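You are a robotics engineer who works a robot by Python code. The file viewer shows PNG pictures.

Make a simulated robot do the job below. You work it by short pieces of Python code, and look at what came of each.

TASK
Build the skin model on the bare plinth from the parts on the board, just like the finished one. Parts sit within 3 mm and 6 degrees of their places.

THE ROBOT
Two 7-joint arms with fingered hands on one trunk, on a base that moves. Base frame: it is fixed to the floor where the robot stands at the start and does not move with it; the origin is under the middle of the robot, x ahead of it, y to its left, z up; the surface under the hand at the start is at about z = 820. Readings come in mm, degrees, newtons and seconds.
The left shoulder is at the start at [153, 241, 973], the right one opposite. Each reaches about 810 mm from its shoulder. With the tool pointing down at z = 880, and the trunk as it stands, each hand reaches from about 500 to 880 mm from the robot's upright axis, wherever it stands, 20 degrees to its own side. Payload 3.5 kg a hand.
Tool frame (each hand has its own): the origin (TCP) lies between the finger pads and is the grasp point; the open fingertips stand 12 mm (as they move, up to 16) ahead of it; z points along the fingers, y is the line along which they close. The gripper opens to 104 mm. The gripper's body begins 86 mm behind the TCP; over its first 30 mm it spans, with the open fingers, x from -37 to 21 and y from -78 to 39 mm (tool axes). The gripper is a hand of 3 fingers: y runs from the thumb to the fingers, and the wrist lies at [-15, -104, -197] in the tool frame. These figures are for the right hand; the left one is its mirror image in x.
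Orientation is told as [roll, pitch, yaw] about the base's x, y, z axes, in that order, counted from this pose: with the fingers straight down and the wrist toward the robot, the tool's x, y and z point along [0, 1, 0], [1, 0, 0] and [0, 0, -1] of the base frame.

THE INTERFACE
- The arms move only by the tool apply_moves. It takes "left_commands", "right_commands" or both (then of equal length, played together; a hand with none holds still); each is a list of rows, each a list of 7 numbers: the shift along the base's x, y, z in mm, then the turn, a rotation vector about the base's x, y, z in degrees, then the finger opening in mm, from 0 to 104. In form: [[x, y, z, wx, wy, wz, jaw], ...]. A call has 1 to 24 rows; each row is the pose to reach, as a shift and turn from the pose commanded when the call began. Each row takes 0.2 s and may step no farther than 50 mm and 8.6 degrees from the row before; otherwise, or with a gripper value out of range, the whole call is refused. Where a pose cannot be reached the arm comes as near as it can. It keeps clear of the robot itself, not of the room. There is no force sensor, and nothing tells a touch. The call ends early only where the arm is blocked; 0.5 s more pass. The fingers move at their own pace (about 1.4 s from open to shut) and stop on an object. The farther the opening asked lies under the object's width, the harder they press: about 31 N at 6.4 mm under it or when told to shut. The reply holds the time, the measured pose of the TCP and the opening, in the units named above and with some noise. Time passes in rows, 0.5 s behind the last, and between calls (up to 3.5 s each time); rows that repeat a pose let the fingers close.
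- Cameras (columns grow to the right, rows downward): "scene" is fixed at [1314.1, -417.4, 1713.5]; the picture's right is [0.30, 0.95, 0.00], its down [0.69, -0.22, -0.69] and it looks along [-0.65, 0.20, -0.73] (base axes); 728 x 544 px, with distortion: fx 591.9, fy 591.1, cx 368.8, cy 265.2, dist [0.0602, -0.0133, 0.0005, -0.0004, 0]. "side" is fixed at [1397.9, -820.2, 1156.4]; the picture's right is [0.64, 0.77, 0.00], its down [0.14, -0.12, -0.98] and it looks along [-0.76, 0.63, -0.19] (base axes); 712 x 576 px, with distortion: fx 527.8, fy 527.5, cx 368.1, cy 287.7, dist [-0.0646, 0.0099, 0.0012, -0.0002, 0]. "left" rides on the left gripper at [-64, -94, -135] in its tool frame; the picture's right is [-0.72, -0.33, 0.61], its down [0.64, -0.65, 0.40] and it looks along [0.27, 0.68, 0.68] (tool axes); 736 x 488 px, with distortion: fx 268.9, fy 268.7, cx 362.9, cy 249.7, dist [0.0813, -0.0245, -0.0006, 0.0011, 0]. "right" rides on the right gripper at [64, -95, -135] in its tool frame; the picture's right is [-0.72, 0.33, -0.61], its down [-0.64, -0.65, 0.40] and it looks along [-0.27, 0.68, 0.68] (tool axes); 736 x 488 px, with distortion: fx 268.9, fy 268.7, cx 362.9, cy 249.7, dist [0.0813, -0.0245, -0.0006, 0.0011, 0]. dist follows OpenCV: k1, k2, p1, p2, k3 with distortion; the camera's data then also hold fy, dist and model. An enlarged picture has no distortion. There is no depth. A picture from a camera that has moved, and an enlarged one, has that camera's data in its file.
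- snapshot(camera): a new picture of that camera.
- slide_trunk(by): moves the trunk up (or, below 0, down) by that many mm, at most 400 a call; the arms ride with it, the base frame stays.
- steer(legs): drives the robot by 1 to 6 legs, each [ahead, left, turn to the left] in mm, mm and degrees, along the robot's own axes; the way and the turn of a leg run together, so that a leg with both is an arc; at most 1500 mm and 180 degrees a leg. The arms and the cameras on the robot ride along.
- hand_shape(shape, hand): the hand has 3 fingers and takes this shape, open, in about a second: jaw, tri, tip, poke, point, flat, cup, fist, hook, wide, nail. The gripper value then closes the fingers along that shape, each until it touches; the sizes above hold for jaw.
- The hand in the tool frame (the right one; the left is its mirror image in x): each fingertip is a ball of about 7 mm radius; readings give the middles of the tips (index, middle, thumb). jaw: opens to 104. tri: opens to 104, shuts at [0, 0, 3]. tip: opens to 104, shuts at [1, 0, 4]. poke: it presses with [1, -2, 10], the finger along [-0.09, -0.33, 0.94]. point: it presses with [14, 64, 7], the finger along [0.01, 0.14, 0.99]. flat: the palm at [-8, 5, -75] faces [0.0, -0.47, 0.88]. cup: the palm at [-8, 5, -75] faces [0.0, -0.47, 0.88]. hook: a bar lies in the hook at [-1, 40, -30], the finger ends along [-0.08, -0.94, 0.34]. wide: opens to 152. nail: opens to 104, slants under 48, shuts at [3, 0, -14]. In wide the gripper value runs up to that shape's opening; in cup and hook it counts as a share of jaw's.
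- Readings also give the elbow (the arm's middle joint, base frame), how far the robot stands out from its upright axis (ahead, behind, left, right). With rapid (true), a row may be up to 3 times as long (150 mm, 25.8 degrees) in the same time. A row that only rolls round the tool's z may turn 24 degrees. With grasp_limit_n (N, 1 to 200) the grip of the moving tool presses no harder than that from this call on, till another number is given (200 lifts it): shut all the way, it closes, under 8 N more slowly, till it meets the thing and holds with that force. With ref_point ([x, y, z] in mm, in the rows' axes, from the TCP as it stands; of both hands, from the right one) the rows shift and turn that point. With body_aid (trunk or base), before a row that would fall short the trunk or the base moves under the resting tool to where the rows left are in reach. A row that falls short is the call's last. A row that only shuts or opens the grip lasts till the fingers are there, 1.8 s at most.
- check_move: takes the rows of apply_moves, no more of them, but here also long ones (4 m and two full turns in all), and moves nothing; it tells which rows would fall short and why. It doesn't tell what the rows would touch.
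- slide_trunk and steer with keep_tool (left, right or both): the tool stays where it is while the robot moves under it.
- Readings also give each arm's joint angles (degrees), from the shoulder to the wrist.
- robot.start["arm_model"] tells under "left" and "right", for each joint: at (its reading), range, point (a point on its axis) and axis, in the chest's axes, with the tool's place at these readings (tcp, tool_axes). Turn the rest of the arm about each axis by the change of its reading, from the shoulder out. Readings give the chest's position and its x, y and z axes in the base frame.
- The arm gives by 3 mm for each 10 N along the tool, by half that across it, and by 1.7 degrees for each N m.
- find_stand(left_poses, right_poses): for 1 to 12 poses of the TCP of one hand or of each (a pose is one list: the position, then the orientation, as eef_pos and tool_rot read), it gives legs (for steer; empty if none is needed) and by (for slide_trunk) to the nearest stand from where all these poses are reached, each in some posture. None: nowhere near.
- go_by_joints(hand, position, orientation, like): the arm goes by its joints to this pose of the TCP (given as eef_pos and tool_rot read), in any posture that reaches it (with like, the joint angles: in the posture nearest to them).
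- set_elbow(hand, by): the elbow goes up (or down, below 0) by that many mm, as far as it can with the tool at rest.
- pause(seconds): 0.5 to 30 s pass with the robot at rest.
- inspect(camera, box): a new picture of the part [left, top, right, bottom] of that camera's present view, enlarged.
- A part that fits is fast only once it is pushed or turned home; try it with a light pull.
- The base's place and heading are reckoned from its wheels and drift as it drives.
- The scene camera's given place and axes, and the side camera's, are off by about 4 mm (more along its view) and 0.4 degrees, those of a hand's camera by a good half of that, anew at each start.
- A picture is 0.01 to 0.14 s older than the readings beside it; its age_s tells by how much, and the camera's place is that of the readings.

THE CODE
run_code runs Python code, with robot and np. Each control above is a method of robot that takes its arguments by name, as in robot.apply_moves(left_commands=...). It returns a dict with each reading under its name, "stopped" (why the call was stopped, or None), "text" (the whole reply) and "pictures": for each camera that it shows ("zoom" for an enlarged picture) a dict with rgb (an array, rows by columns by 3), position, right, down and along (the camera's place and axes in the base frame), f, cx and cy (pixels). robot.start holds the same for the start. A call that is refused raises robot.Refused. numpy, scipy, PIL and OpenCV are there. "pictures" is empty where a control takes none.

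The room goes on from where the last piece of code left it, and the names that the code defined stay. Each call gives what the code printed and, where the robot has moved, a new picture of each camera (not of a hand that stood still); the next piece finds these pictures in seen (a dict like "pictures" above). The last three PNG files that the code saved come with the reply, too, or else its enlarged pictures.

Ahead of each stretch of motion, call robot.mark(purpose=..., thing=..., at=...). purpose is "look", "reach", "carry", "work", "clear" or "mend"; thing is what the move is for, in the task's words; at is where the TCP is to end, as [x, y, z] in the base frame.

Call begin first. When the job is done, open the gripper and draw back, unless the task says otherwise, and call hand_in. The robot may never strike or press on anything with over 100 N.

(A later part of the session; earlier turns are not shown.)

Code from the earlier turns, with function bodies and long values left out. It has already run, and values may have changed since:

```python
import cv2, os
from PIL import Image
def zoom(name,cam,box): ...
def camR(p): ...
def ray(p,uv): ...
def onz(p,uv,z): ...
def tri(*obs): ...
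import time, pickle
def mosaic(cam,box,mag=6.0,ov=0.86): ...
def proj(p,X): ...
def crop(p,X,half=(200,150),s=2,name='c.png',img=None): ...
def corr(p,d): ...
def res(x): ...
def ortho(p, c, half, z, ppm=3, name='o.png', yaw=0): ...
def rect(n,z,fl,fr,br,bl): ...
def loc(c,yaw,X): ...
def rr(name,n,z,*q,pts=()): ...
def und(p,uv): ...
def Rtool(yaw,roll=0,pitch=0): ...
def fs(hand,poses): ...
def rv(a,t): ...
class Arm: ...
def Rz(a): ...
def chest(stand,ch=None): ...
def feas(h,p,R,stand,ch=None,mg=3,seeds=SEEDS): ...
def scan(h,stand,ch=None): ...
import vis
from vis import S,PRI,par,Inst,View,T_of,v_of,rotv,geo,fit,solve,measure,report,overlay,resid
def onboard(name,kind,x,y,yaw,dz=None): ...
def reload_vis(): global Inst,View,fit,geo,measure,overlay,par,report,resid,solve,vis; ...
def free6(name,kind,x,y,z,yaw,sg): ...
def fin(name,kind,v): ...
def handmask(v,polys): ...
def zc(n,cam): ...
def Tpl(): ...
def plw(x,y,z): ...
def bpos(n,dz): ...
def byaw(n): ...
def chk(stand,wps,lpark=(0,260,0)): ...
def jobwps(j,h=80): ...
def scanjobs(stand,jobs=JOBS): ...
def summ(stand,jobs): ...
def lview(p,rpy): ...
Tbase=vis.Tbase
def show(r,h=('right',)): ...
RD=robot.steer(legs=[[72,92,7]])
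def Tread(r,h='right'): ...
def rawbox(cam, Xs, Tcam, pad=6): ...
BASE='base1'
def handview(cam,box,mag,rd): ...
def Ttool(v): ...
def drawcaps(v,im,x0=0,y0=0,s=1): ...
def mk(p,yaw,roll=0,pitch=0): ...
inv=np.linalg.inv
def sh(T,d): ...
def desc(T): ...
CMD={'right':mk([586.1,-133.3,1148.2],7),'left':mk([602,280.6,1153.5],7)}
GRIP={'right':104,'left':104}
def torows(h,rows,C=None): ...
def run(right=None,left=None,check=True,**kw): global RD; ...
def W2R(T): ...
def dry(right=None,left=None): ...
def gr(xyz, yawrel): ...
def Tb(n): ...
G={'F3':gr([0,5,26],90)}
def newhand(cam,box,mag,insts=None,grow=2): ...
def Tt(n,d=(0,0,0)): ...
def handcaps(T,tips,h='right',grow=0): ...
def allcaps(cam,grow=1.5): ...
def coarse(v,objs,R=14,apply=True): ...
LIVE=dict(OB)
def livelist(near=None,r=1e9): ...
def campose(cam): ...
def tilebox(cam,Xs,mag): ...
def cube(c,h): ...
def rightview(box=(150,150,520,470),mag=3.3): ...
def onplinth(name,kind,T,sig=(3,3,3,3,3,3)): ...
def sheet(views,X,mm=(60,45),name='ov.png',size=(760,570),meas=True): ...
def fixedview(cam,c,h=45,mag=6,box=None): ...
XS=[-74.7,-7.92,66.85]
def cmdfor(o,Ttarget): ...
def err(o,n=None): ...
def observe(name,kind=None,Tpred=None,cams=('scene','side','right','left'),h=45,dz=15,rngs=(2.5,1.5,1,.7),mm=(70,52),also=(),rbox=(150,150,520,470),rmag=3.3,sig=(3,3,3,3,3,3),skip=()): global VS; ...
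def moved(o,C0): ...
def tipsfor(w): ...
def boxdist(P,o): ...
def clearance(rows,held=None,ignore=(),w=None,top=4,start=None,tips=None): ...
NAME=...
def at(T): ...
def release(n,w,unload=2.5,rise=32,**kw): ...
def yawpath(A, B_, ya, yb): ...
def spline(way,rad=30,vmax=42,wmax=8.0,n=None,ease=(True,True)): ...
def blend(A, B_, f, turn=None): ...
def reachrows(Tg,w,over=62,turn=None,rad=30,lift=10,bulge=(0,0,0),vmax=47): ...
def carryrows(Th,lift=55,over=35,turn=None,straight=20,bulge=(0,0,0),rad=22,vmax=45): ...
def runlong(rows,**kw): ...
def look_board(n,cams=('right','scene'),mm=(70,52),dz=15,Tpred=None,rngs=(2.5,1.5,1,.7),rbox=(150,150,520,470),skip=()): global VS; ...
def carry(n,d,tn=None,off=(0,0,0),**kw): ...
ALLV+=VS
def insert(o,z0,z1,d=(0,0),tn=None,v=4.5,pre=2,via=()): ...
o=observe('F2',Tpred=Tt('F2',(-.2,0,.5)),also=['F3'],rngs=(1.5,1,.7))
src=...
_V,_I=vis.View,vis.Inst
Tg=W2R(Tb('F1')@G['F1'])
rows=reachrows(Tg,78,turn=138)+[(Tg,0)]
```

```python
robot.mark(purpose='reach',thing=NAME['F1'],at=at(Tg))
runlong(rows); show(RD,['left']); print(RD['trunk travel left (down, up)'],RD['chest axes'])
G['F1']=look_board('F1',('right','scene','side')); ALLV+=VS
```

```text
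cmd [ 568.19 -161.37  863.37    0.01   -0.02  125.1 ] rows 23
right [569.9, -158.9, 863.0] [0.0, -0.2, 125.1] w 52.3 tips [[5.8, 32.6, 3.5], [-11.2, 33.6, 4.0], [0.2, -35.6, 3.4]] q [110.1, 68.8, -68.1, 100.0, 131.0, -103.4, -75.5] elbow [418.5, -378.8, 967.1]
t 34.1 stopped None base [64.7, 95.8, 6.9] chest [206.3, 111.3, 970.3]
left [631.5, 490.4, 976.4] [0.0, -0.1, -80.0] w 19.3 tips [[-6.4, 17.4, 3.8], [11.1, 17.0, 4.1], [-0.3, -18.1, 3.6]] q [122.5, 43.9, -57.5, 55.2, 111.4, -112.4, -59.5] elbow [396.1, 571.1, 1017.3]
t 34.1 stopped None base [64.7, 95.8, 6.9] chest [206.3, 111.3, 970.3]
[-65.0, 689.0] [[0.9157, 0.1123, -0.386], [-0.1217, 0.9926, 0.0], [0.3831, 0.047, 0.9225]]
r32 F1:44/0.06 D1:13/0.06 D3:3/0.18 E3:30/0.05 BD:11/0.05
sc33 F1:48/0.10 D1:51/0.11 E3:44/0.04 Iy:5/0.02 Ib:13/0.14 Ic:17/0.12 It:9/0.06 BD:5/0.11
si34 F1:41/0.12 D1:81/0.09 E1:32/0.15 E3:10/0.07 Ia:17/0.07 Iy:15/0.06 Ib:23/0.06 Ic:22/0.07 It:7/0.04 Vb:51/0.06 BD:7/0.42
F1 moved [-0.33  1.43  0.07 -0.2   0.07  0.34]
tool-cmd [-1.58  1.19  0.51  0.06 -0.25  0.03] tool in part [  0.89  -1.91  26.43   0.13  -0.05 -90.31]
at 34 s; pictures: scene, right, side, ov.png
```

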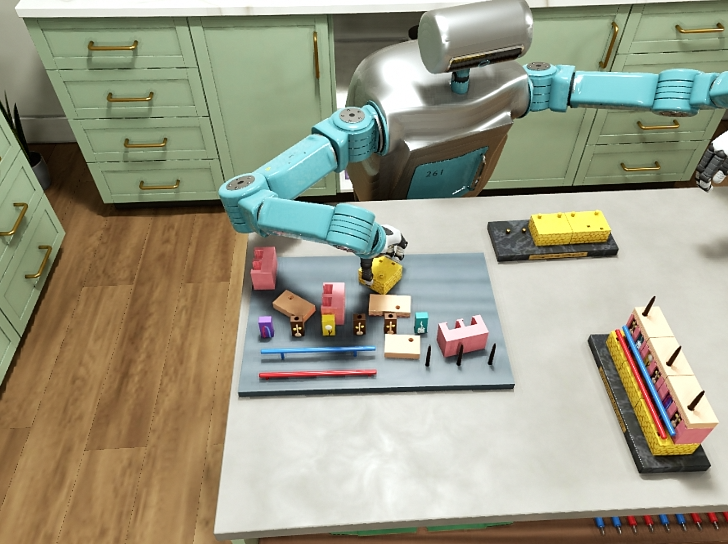

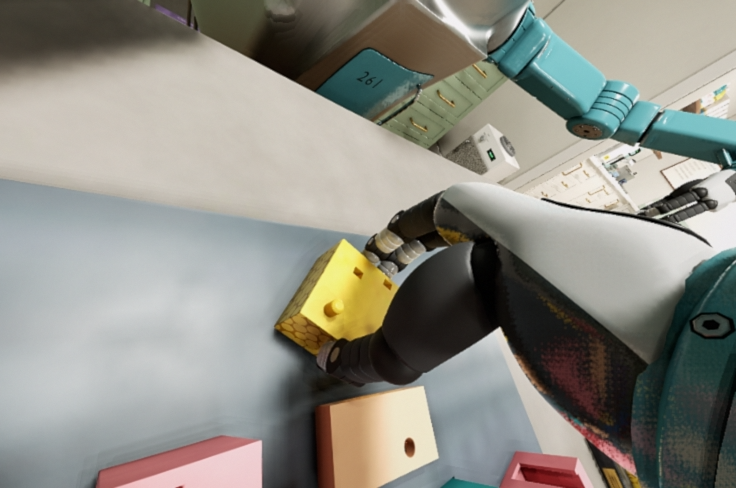

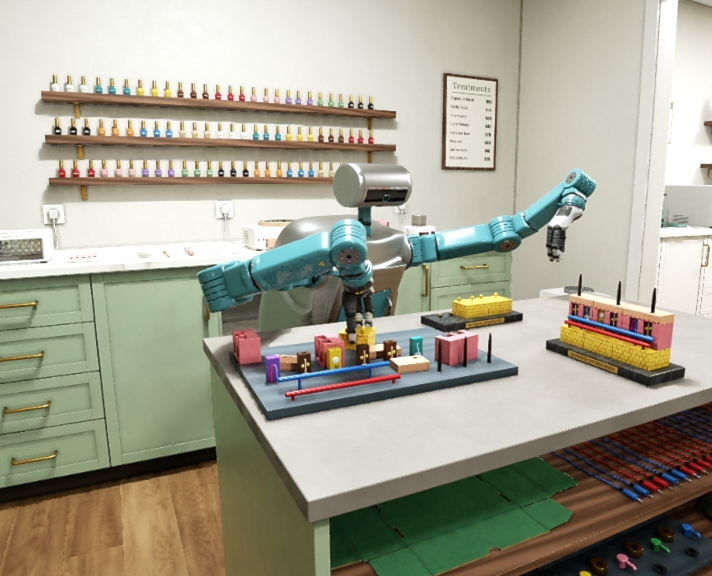

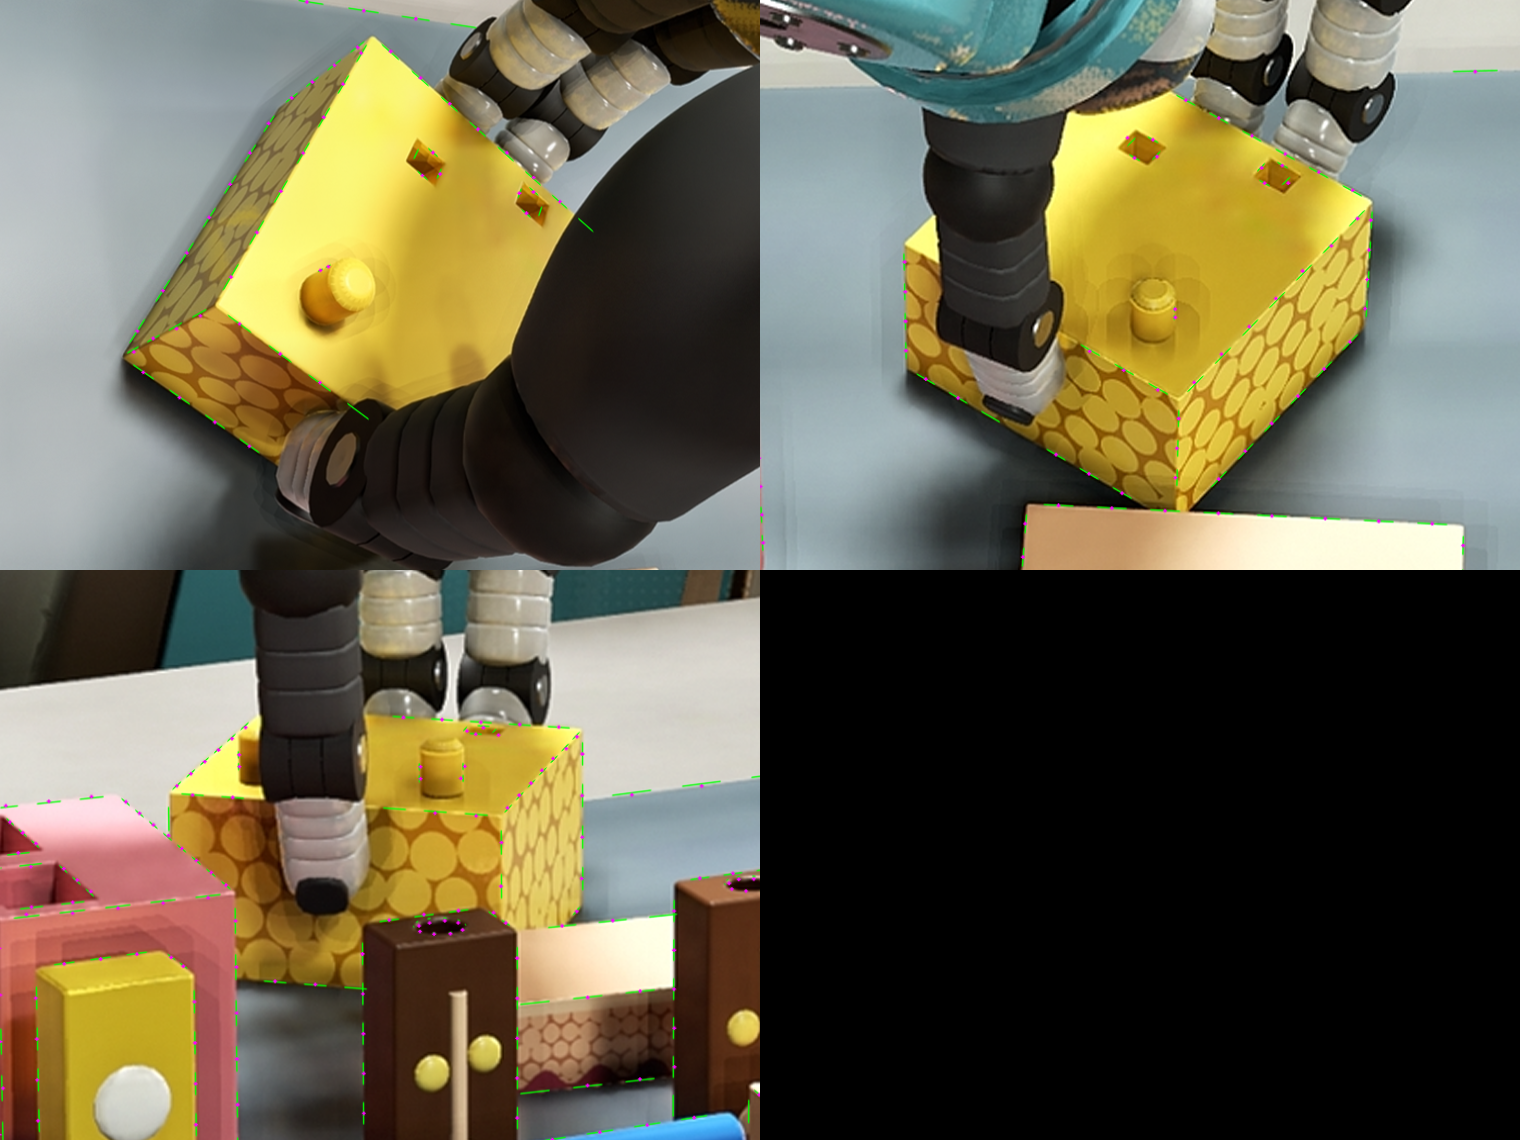

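```python
def globalsolve(it=3,pr=True):
    used=set()
    for v in ALLV:
        used|=set(v.deps)
        for o_,m in v.m.items():
            if len(m): used|=set(o_.deps)|set(vis.DIMS[o_.kind[0]])
    fr=[k for k in S if k in used]; sd=solve(ALLV,fr,it)
    if pr:
        for k in fr:
            if k[0] in 'cP' or k==BASE or k=='zb': print(k,S[k],sd[k])
        for v in ALLV:
            if v.p['cam']=='right' and hasattr(v,'cmd'):
                Tw=W2R(Ttool(v)); print(v.name,'noise',S[v.loc[1]],'tool-cmd',(desc(Tw)-desc(v.cmd))[:3],'tool-read',(desc(Tw)-desc(Tread(v.rd)))[:3],'yaw',round(desc(Tw)[5]))
    return sd
t0=time.time(); globalsolve(); print(time.time()-t0)
G['F1']=inv(LIVE['F1'].T())@Ttool(VS[0]); print(desc(G['F1']))
Th,rows=carry('F1',(-3.5,0,17),off=(0.5,1,-1),lift=50,over=35,turn=-138); print(len(rows))
runlong(rows)
o=observe('F1',Tpred=Tt('F1',(-3.5,0,17)),also=['F2'])
```

```text
cal:scene [-0.88 -2.02  0.57  0.07 -0.11  0.02] [0.64 0.38 0.78 0.01 0.02 0.03]
cal:side [-2.26 -5.67 -1.39  0.02 -0.17 -0.15] [0.8  0.33 0.82 0.01 0.03 0.01]
cal:left [ 0.04 -0.03  4.57  0.1   0.16 -0.03] [0.51 0.47 0.55 0.04 0.03 0.04]
cal:right [-2.18 -0.39  1.55  0.19 -0.21  0.07] [0.39 0.37 0.43 0.03 0.03 0.03]
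zb [837.59] [0.32]
PL [561.05 223.47 843.02  -0.01  -0.02  77.12] [0.38 0.38 0.32 0.01 0.02 0.04]
PF [946.63 177.86 843.17   0.06  -0.04 -14.15] [0.43 0.43 0.33 0.02 0.01 0.04]
base1 [ 0.84 -0.41  0.03  0.   -0.02 -0.06] [0.44 0.44 0.27 0.02 0.02 0.04]
cal:lfix [ 0.11 -0.09  0.19 -0.   -0.05  0.05] [0.41 0.42 0.42 0.03 0.04 0.04]
r3 noise [-0.39  0.07 -0.7  -0.02  0.05 -0.02] tool-cmd [0.03 0.56 0.48] tool-read [-0.22  1.34 -0.72] yaw 10
r9 noise [ 0.89 -0.48 -0.16  0.04  0.    0.02] tool-cmd [ 1.73  2.42 -1.81] tool-read [ 0.23  1.97 -0.26] yaw 77
r18 noise [-0.4  -0.43  0.64  0.06 -0.09 -0.  ] tool-cmd [-0.42  1.66  0.15] tool-read [-0.72  1.29 -1.07] yaw 83
r24 noise [ 0.1   0.38  0.44 -0.01  0.01  0.1 ] tool-cmd [ 0.21  1.79 -1.25] tool-read [0.71 0.5  0.16] yaw -13
r32 noise [-1.06  0.05 -0.42  0.01 -0.01 -0.02] tool-cmd [-0.56  1.9   0.86] tool-read [-2.26 -0.57  1.23] yaw 125
7.7895684242248535
[  0.33  -1.49  26.59   0.18  -0.06 -90.33]
clearance [('part-F2', 5.2, 21), ('part-E3', 9.2, 2), ('part-BD', 12.9, 2), ('hand-BD', 17.0, 1), ('hand-E3', 17.2, 1)]
22
cmd [543.49 146.62 887.59   0.17  -0.07 -13.15] rows 22
right [544.5, 145.8, 888.1] [0.4, -0.2, -13.2] w 52.0 tips [[5.8, 32.6, 3.5], [-11.2, 33.6, 4.0], [0.2, -35.6, 3.4]] q [145.1, 9.1, -93.0, 116.1, 89.2, -99.5, 123.9] elbow [507.8, -113.2, 1124.3]
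t 38.8 stopped None base [64.7, 95.8, 6.9] chest [204.4, 111.7, 970.8]
sc36 F1:37/0.09 F2:26/0.12 F3:6/0.10 PL:27/0.21 BD:6/0.18
si37 F1:44/0.14 F2:27/0.18 F3:29/0.17 PL:29/0.30 BD:15/0.12
r38 F1:44/0.09 F2:40/0.06 F3:3/0.05 PL:14/0.05 BD:7/0.04
l39 F1:49/0.05 F2:41/0.07 F3:11/0.06 PL:37/0.05 BD:12/0.08
F1 err [-4.31 -1.15 17.7  -0.17 -0.24 -0.67] sd [0.06 0.05 0.04 0.07 0.05 0.04]
   F2 err [-0.42 -0.54  0.48 -0.09  0.16  0.  ]
tool-cmd [ 1.58  0.01 -0.13  0.15 -0.2  -0.22] tool in part [  0.54  -1.69  26.75   0.09  -0.09 -89.88]
at 39 s; pictures: scene, right, side, ov.png
```

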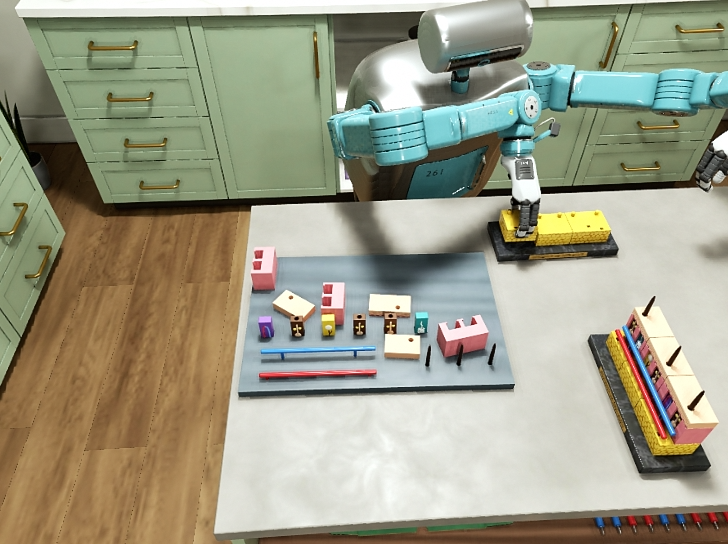

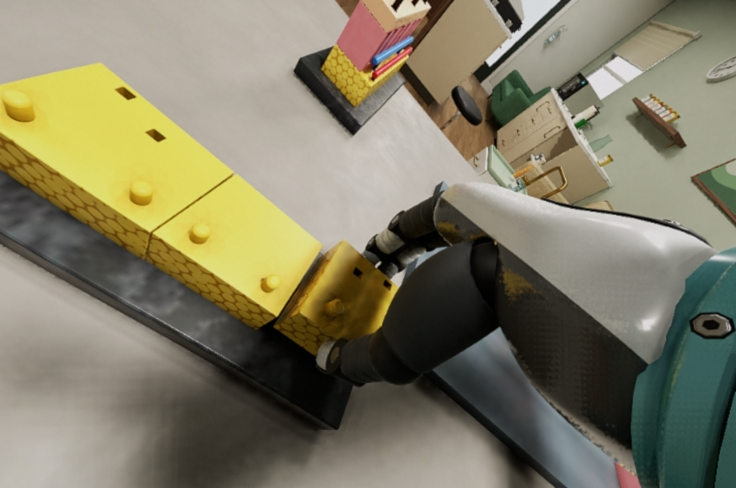

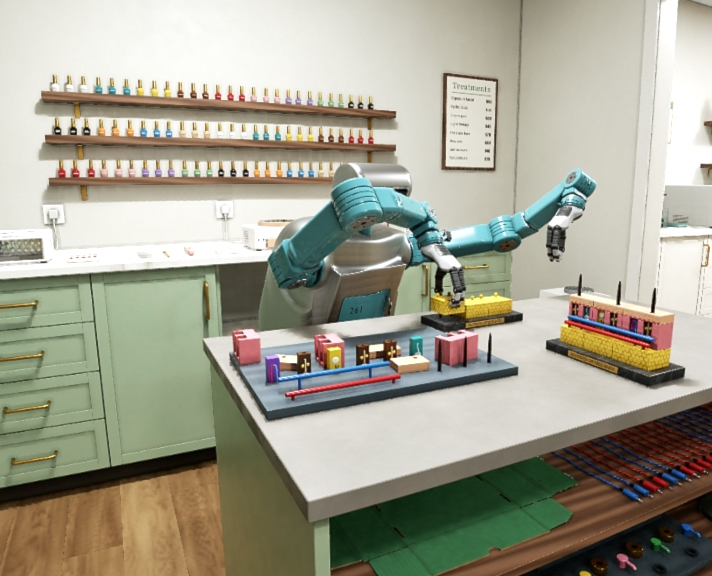

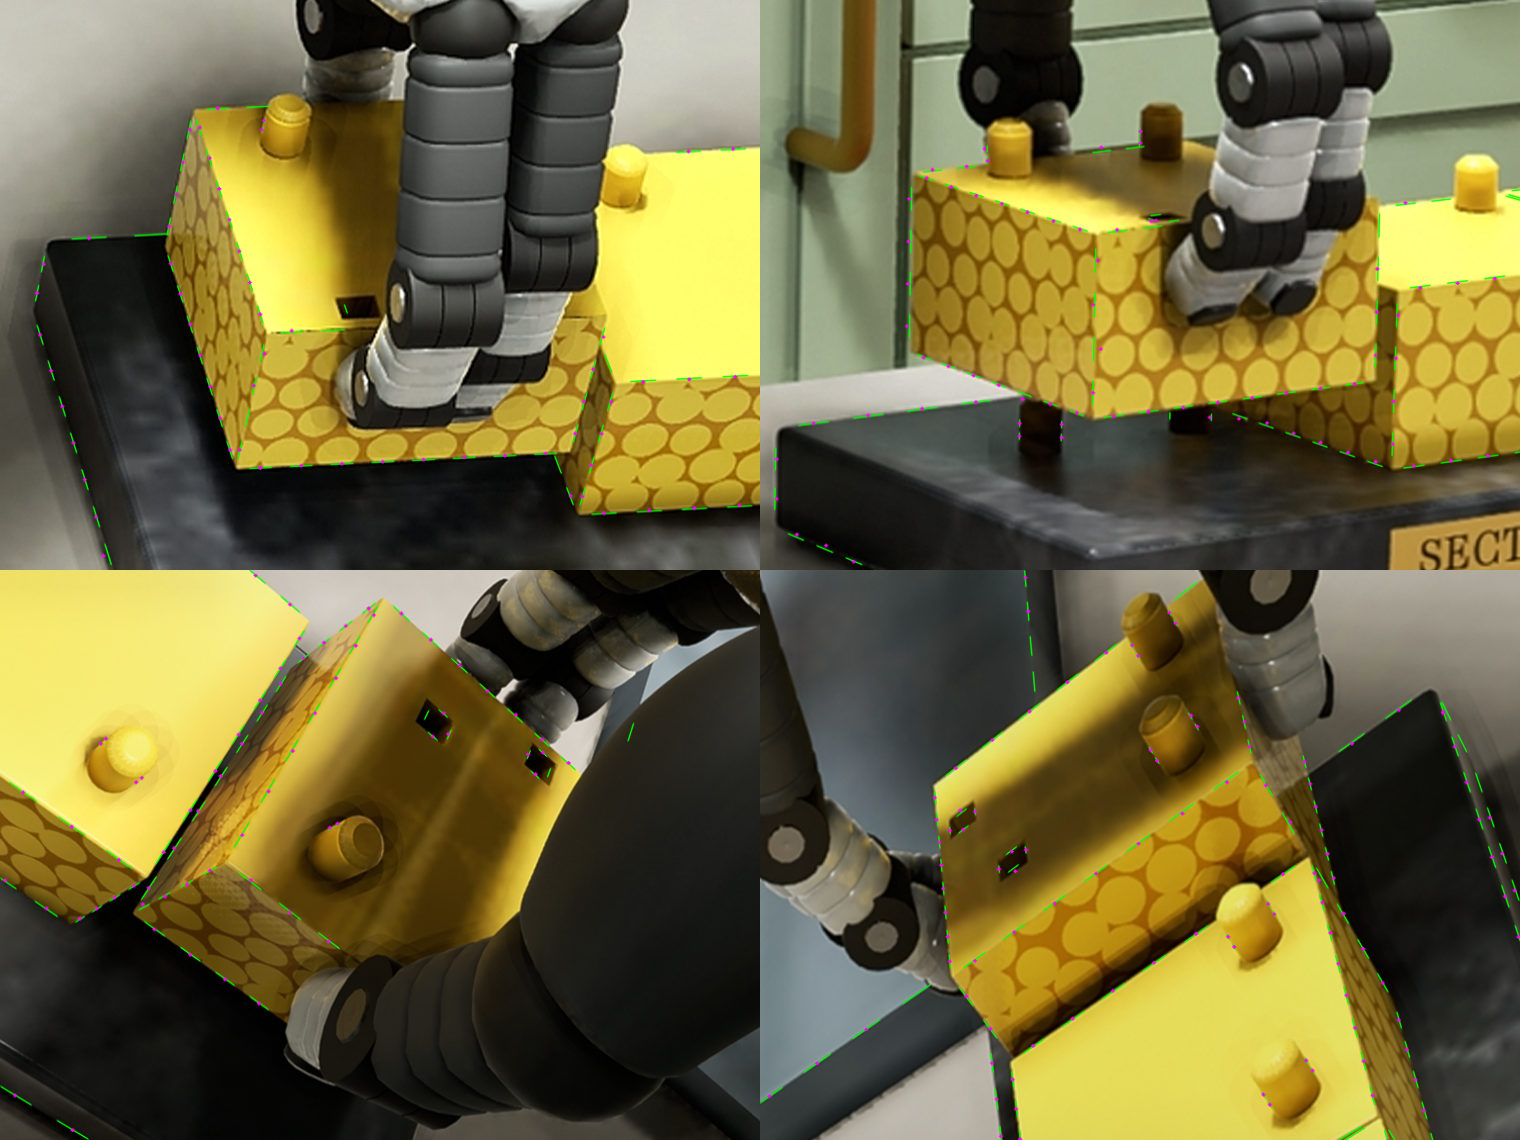

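```python
ALLV+=VS
run(insert(o,12.5,-1.5,(-0.3,0.15)))
o=observe('F1',Tpred=Tt('F1',(-.3,0,.5)),also=['F2'],rngs=(1.5,1,.7))
```

```text
cmd [543.22 150.9  868.38  -0.08   0.1  -12.47] rows 8
right [543.8, 151.2, 870.0] [-0.1, -0.1, -12.5] w 51.8 tips [[5.8, 32.6, 3.5], [-11.2, 33.6, 4.0], [0.2, -35.6, 3.4]] q [143.8, 7.9, -95.0, 116.5, 87.5, -97.8, 124.8] elbow [509.9, -107.4, 1118.8]
t 40.6 stopped None base [64.7, 95.8, 6.9] chest [203.9, 111.7, 971.3]
sc41 F1:35/0.06 F2:21/0.21 F3:6/0.09 PL:28/0.20 BD:7/0.09
si42 F1:41/0.22 F2:15/0.20 F3:30/0.16 PL:23/0.47 BD:18/0.10
r43 F1:23/0.05 F2:30/0.03 F3:2/0.03 PL:13/0.04 BD:6/0.03
l44 F1:38/0.02 F2:31/0.05 F3:15/0.07 PL:40/0.05 BD:12/0.11
F1 err [ 0.11  0.2   0.61 -0.16 -0.19 -0.  ] sd [0.07 0.05 0.05 0.08 0.08 0.06]
   F2 err [-0.37 -0.63  0.37 -0.24  0.03  0.01]
tool-cmd [ 1.42  0.09  1.62  0.06 -0.18  0.03] tool in part [  0.25  -1.64  26.4   -0.19   0.1  -89.63]
at 41 s; pictures: scene, right, side, ov.png
```

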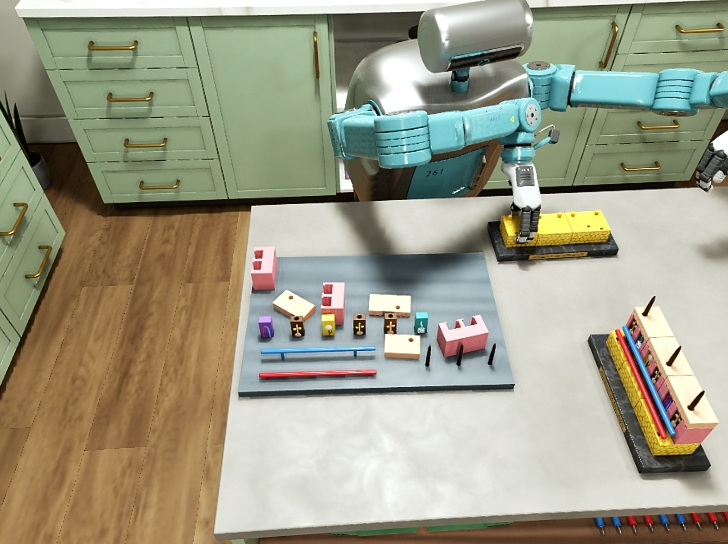

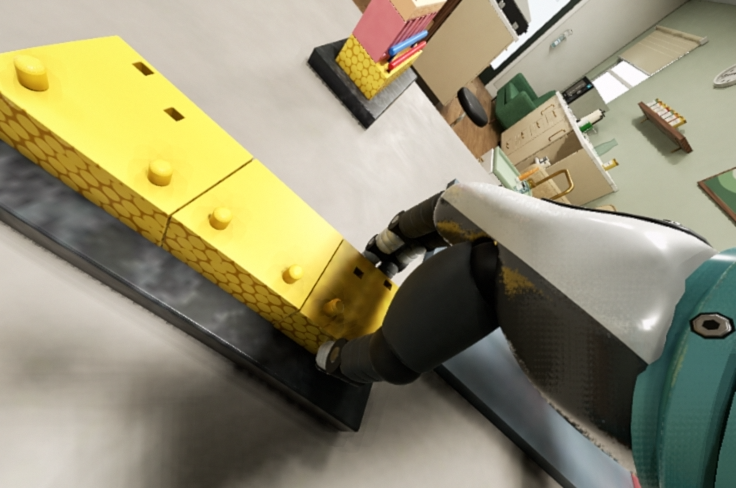

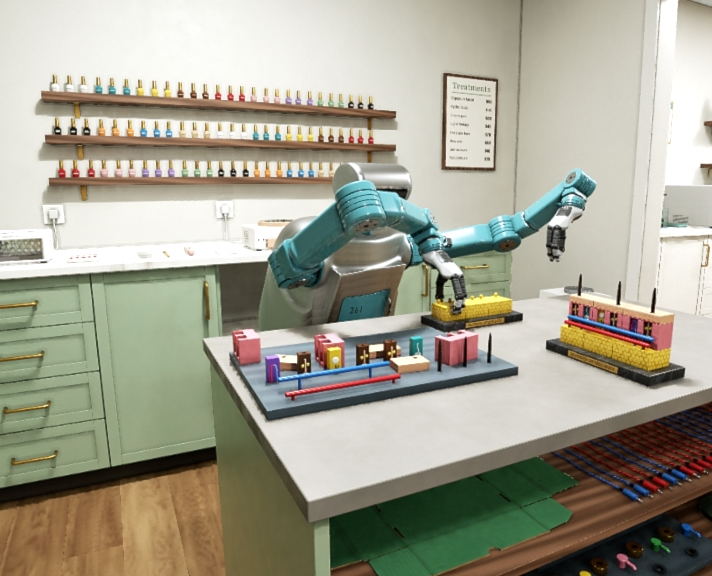

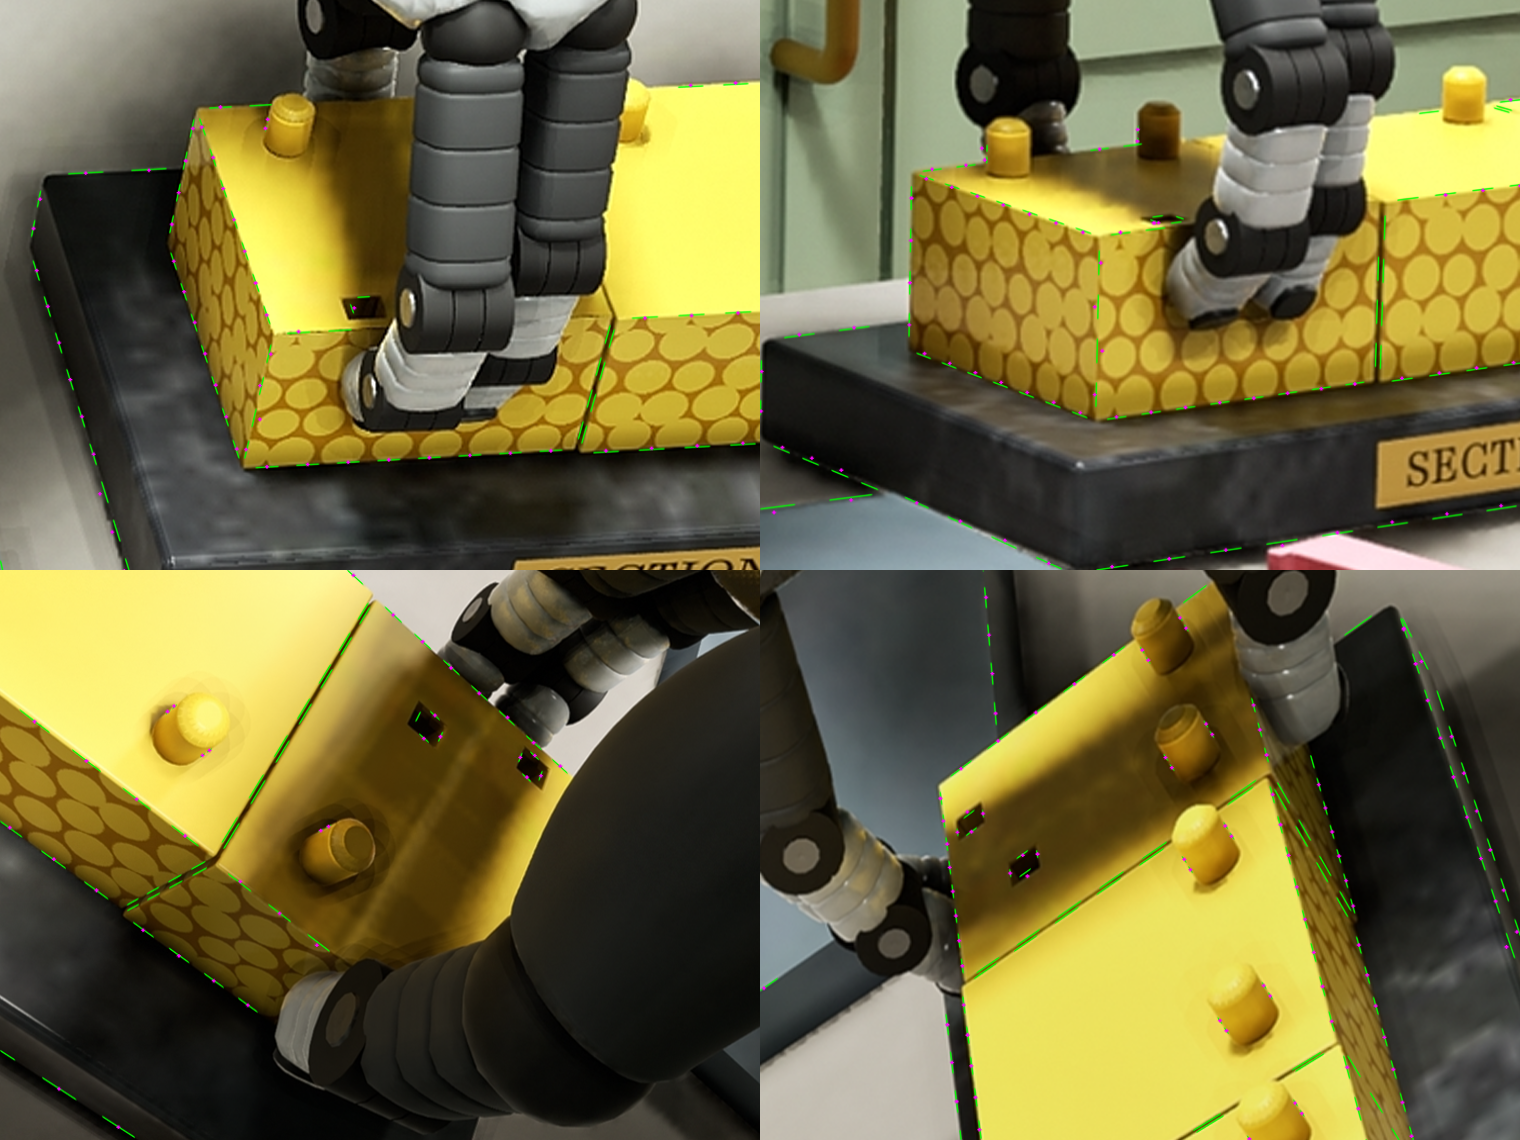

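```python
release('F1',76)
def survey(names,cams=('scene','side','left'),c=None,h=(115,45,35),rngs=(1.2,.8,.7),freePL=False,mm=(125,94),right=False):
    global VS
    c=plw(0,0,35) if c is None else c
    pts=np.array([plw(*(np.array([a*h[0],b*h[1],d*h[2]])+(inv(Tpl())@np.r_[c,1])[:3])) for a in(-1,1) for b in(-1,1) for d in(-1,1)])
    for n in names:
        old=LIVE[n]; x=onplinth(n,old.kind,old.T(),(1.5,1.5,1.5,1.5,1.5,1.5)); x.skip=old.skip
    VS=[]
    for cam in cams:
        m=6 if cam!='left' else 5; v=fixedview(cam,c,mag=m,box=tilebox(cam,pts,m)); v.insts=livelist(c,300); VS.append(v)
    if right:
        v=rightview((0,0,520,470),2.6); v.insts=livelist(c,300); coarse(v,v.insts,R=8); VS.append(v)
    fr=[LIVE[n].k for n in names]+[v.loc[1] for v in VS]; p0=S['PL'].copy()
    if freePL: fr.append('PL')
    sd=fit(VS,fr,rngs); report(VS)
    if freePL: print('PL moved',v_of(inv(T_of(p0))@Tpl())); 
    for n in names: print(n,err(LIVE[n],SLOT.get(n,n)))
    sheet(VS,c,mm,size=(900,675))
    return p0
SLOT={}
p0=survey(['F1','F2','F3'],freePL=True,right=True); print([S[v.loc[1]] for v in VS])
G['Vr']=gr([1,0,3.3],0); Tg=W2R(Tb('Vr')@G['Vr']); rows=reachrows(Tg,20,over=75); clearance(rows,top=6); print(len(rows)); dry(rows)
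```

```text
cmd [543.22 150.9  902.88  -0.08   0.1  -12.47] rows 4
right [543.7, 152.5, 900.8] [-0.2, 0.1, -12.5] w 76.9 tips [[6.2, 45.2, 3.7], [-11.6, 44.9, 4.4], [-0.7, -46.1, 2.9]] q [146.1, 8.3, -91.7, 113.5, 90.7, -100.1, 121.2] elbow [505.1, -110.7, 1129.7]
t 42.7 stopped None base [64.7, 95.8, 6.9] chest [204.2, 111.6, 971.1]
sc48 F1:39/0.08 F2:20/0.14 F3:43/0.07 PL:32/0.22
si49 F1:54/0.15 F2:16/0.19 F3:40/0.15 PL:32/0.37 BD:10/0.20
l50 F1:50/0.03 F2:31/0.06 F3:62/0.07 PL:70/0.04 BD:17/0.02
r51 F1:25/0.05 F2:32/0.03 F3:43/0.07 PL:18/0.11 BD:9/0.05
PL moved [-0.05 -0.09  0.03  0.03 -0.03  0.01]
F1 [ 0.14  0.23  0.61 -0.17 -0.06 -0.05]
F2 [-0.3  -0.59  0.36 -0.16  0.    0.04]
F3 [-0.46  0.05  0.44 -0.16  0.07  0.2 ]
[array([ 0.02,  0.12, -0.  ,  0.  ,  0.  , -0.  ]), array([-0.04, -0.1 , -0.05,  0.  , -0.  , -0.  ]), array([-0.04, -0.37,  0.21,  0.01, -0.05,  0.04]), array([ 0.84, -0.35,  0.36, -0.03,  0.  ,  0.15])]
clearance [('hand-Vb', 0.7, 17), ('hand-BD', 2.4, 17), ('hand-Vr', 5.1, 17), ('hand-F1', 23.1, 1), ('hand-F2', 34.4, 1), ('hand-Ic', 34.6, 9)]
17
every row is in reach
right fingertips at the last pose, as now bent (base frame): [[797.0, -337.0, 847.0], [793.0, -354.0, 847.0], [707.0, -319.0, 848.0]]
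at 43 s; pictures: scene, right, side, ov.png
```

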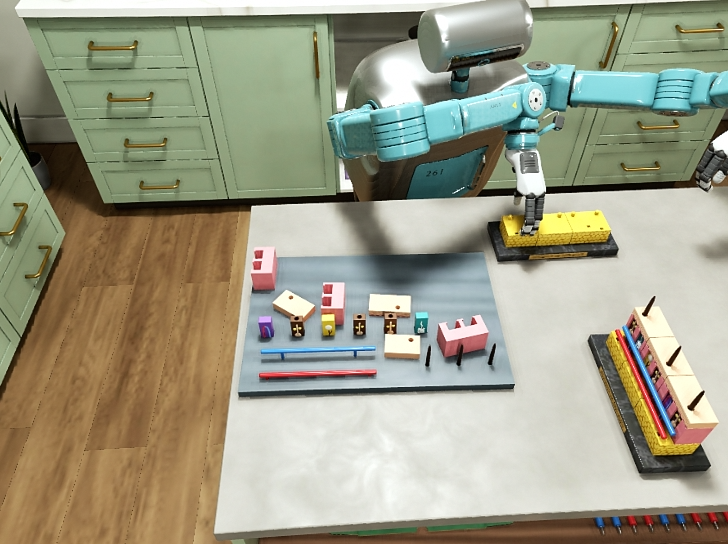

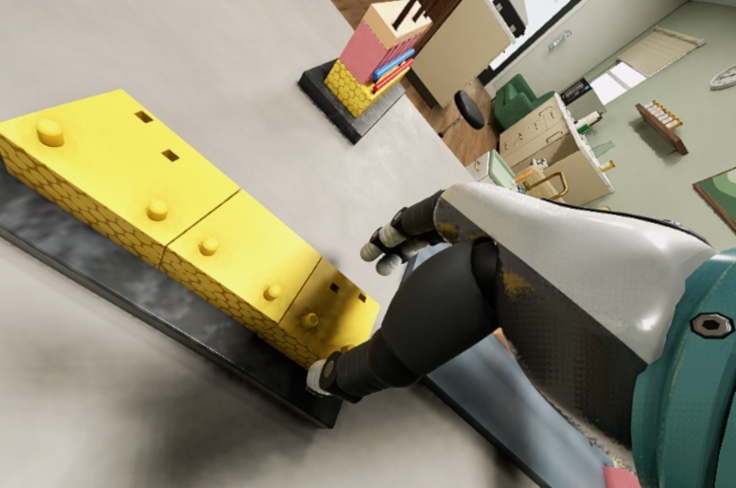

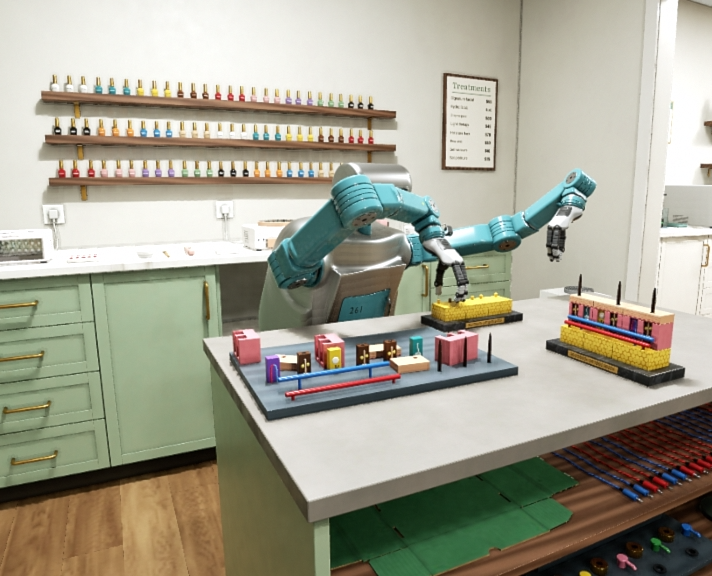

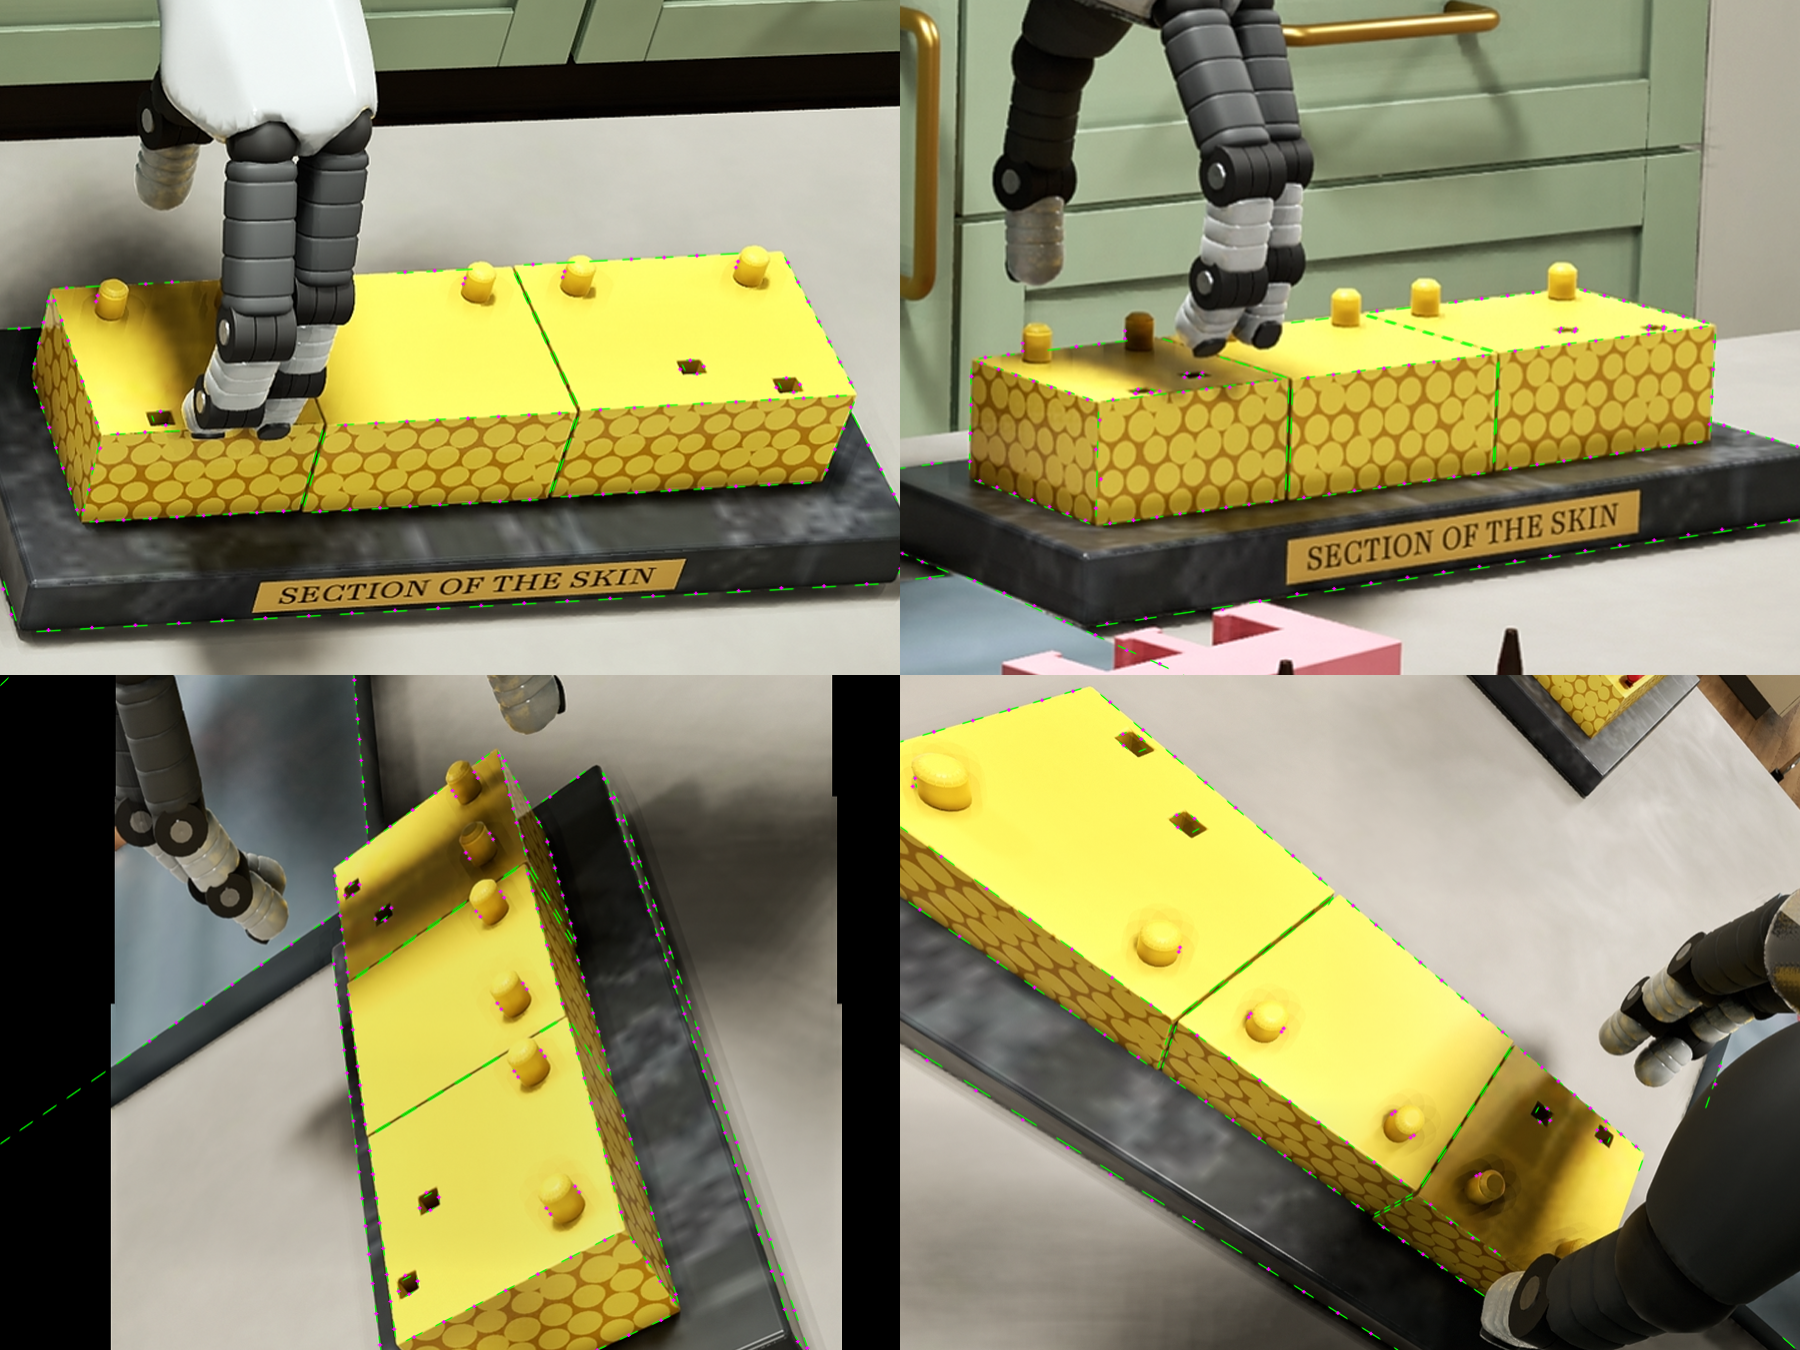

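```python
S['PL'][:]=p0; fit(VS,[LIVE[n].k for n in('F1','F2','F3')]+[v.loc[1] for v in VS],(.7,)); ALLV+=VS; VF=list(VS)
def orthoT(v,T,c,half=9,ppm=20):
    n=int(2*half*ppm); u=(np.arange(n)-(n-1)/2)/ppm; U,V_=np.meshgrid(u,-u)
    X=np.stack([c[0]+U,c[1]+V_,np.full_like(U,c[2])],-1).reshape(-1,3)@T[:3,:3].T+T[:3,3]
    uv=v.proj(X)[0].reshape(n,n,2).astype(np.float32); return cv2.remap(v.p['rgb'],uv[...,0],uv[...,1],cv2.INTER_CUBIC)
rowsim=[]
for v in (VF[0],VF[2],VF[3]):
    ims=[]
    for n,x,y in (('F1',-13.3,-24.6),('F1',10.7,-15.4),('F3',-2.8,-15.4),('F3',21.2,-24.6)):
        im=orthoT(v,LIVE[n].T(),(x,y,S['dF'][1]),7,25).copy(); m=175
        cv2.rectangle(im,(m-75,m-75),(m+75,m+75),(0,0,255),1); ims.append(im)
    rowsim.append(np.hstack(ims))
Image.fromarray(np.vstack(rowsim)).save('ov.png')
Tl=Tbase(BASE)@Tread(RD,'left'); ims=[]
for cam in('side','scene'):
    v=fixedview(cam,Tl[:3,3]+[0,0,40],50); v.caps=handcaps(Tl,RD['left_fingertips'],'left'); v.insts=[]
    im=cv2.resize(v.p['rgb'],None,fx=1.3,fy=1.3); ims.append(drawcaps(v,im,s=1.3)[:700])
Image.fromarray(np.hstack(ims)).save('ov2.png')
```

```text
at 43 s; pictures: ov.png, ov2.png
```

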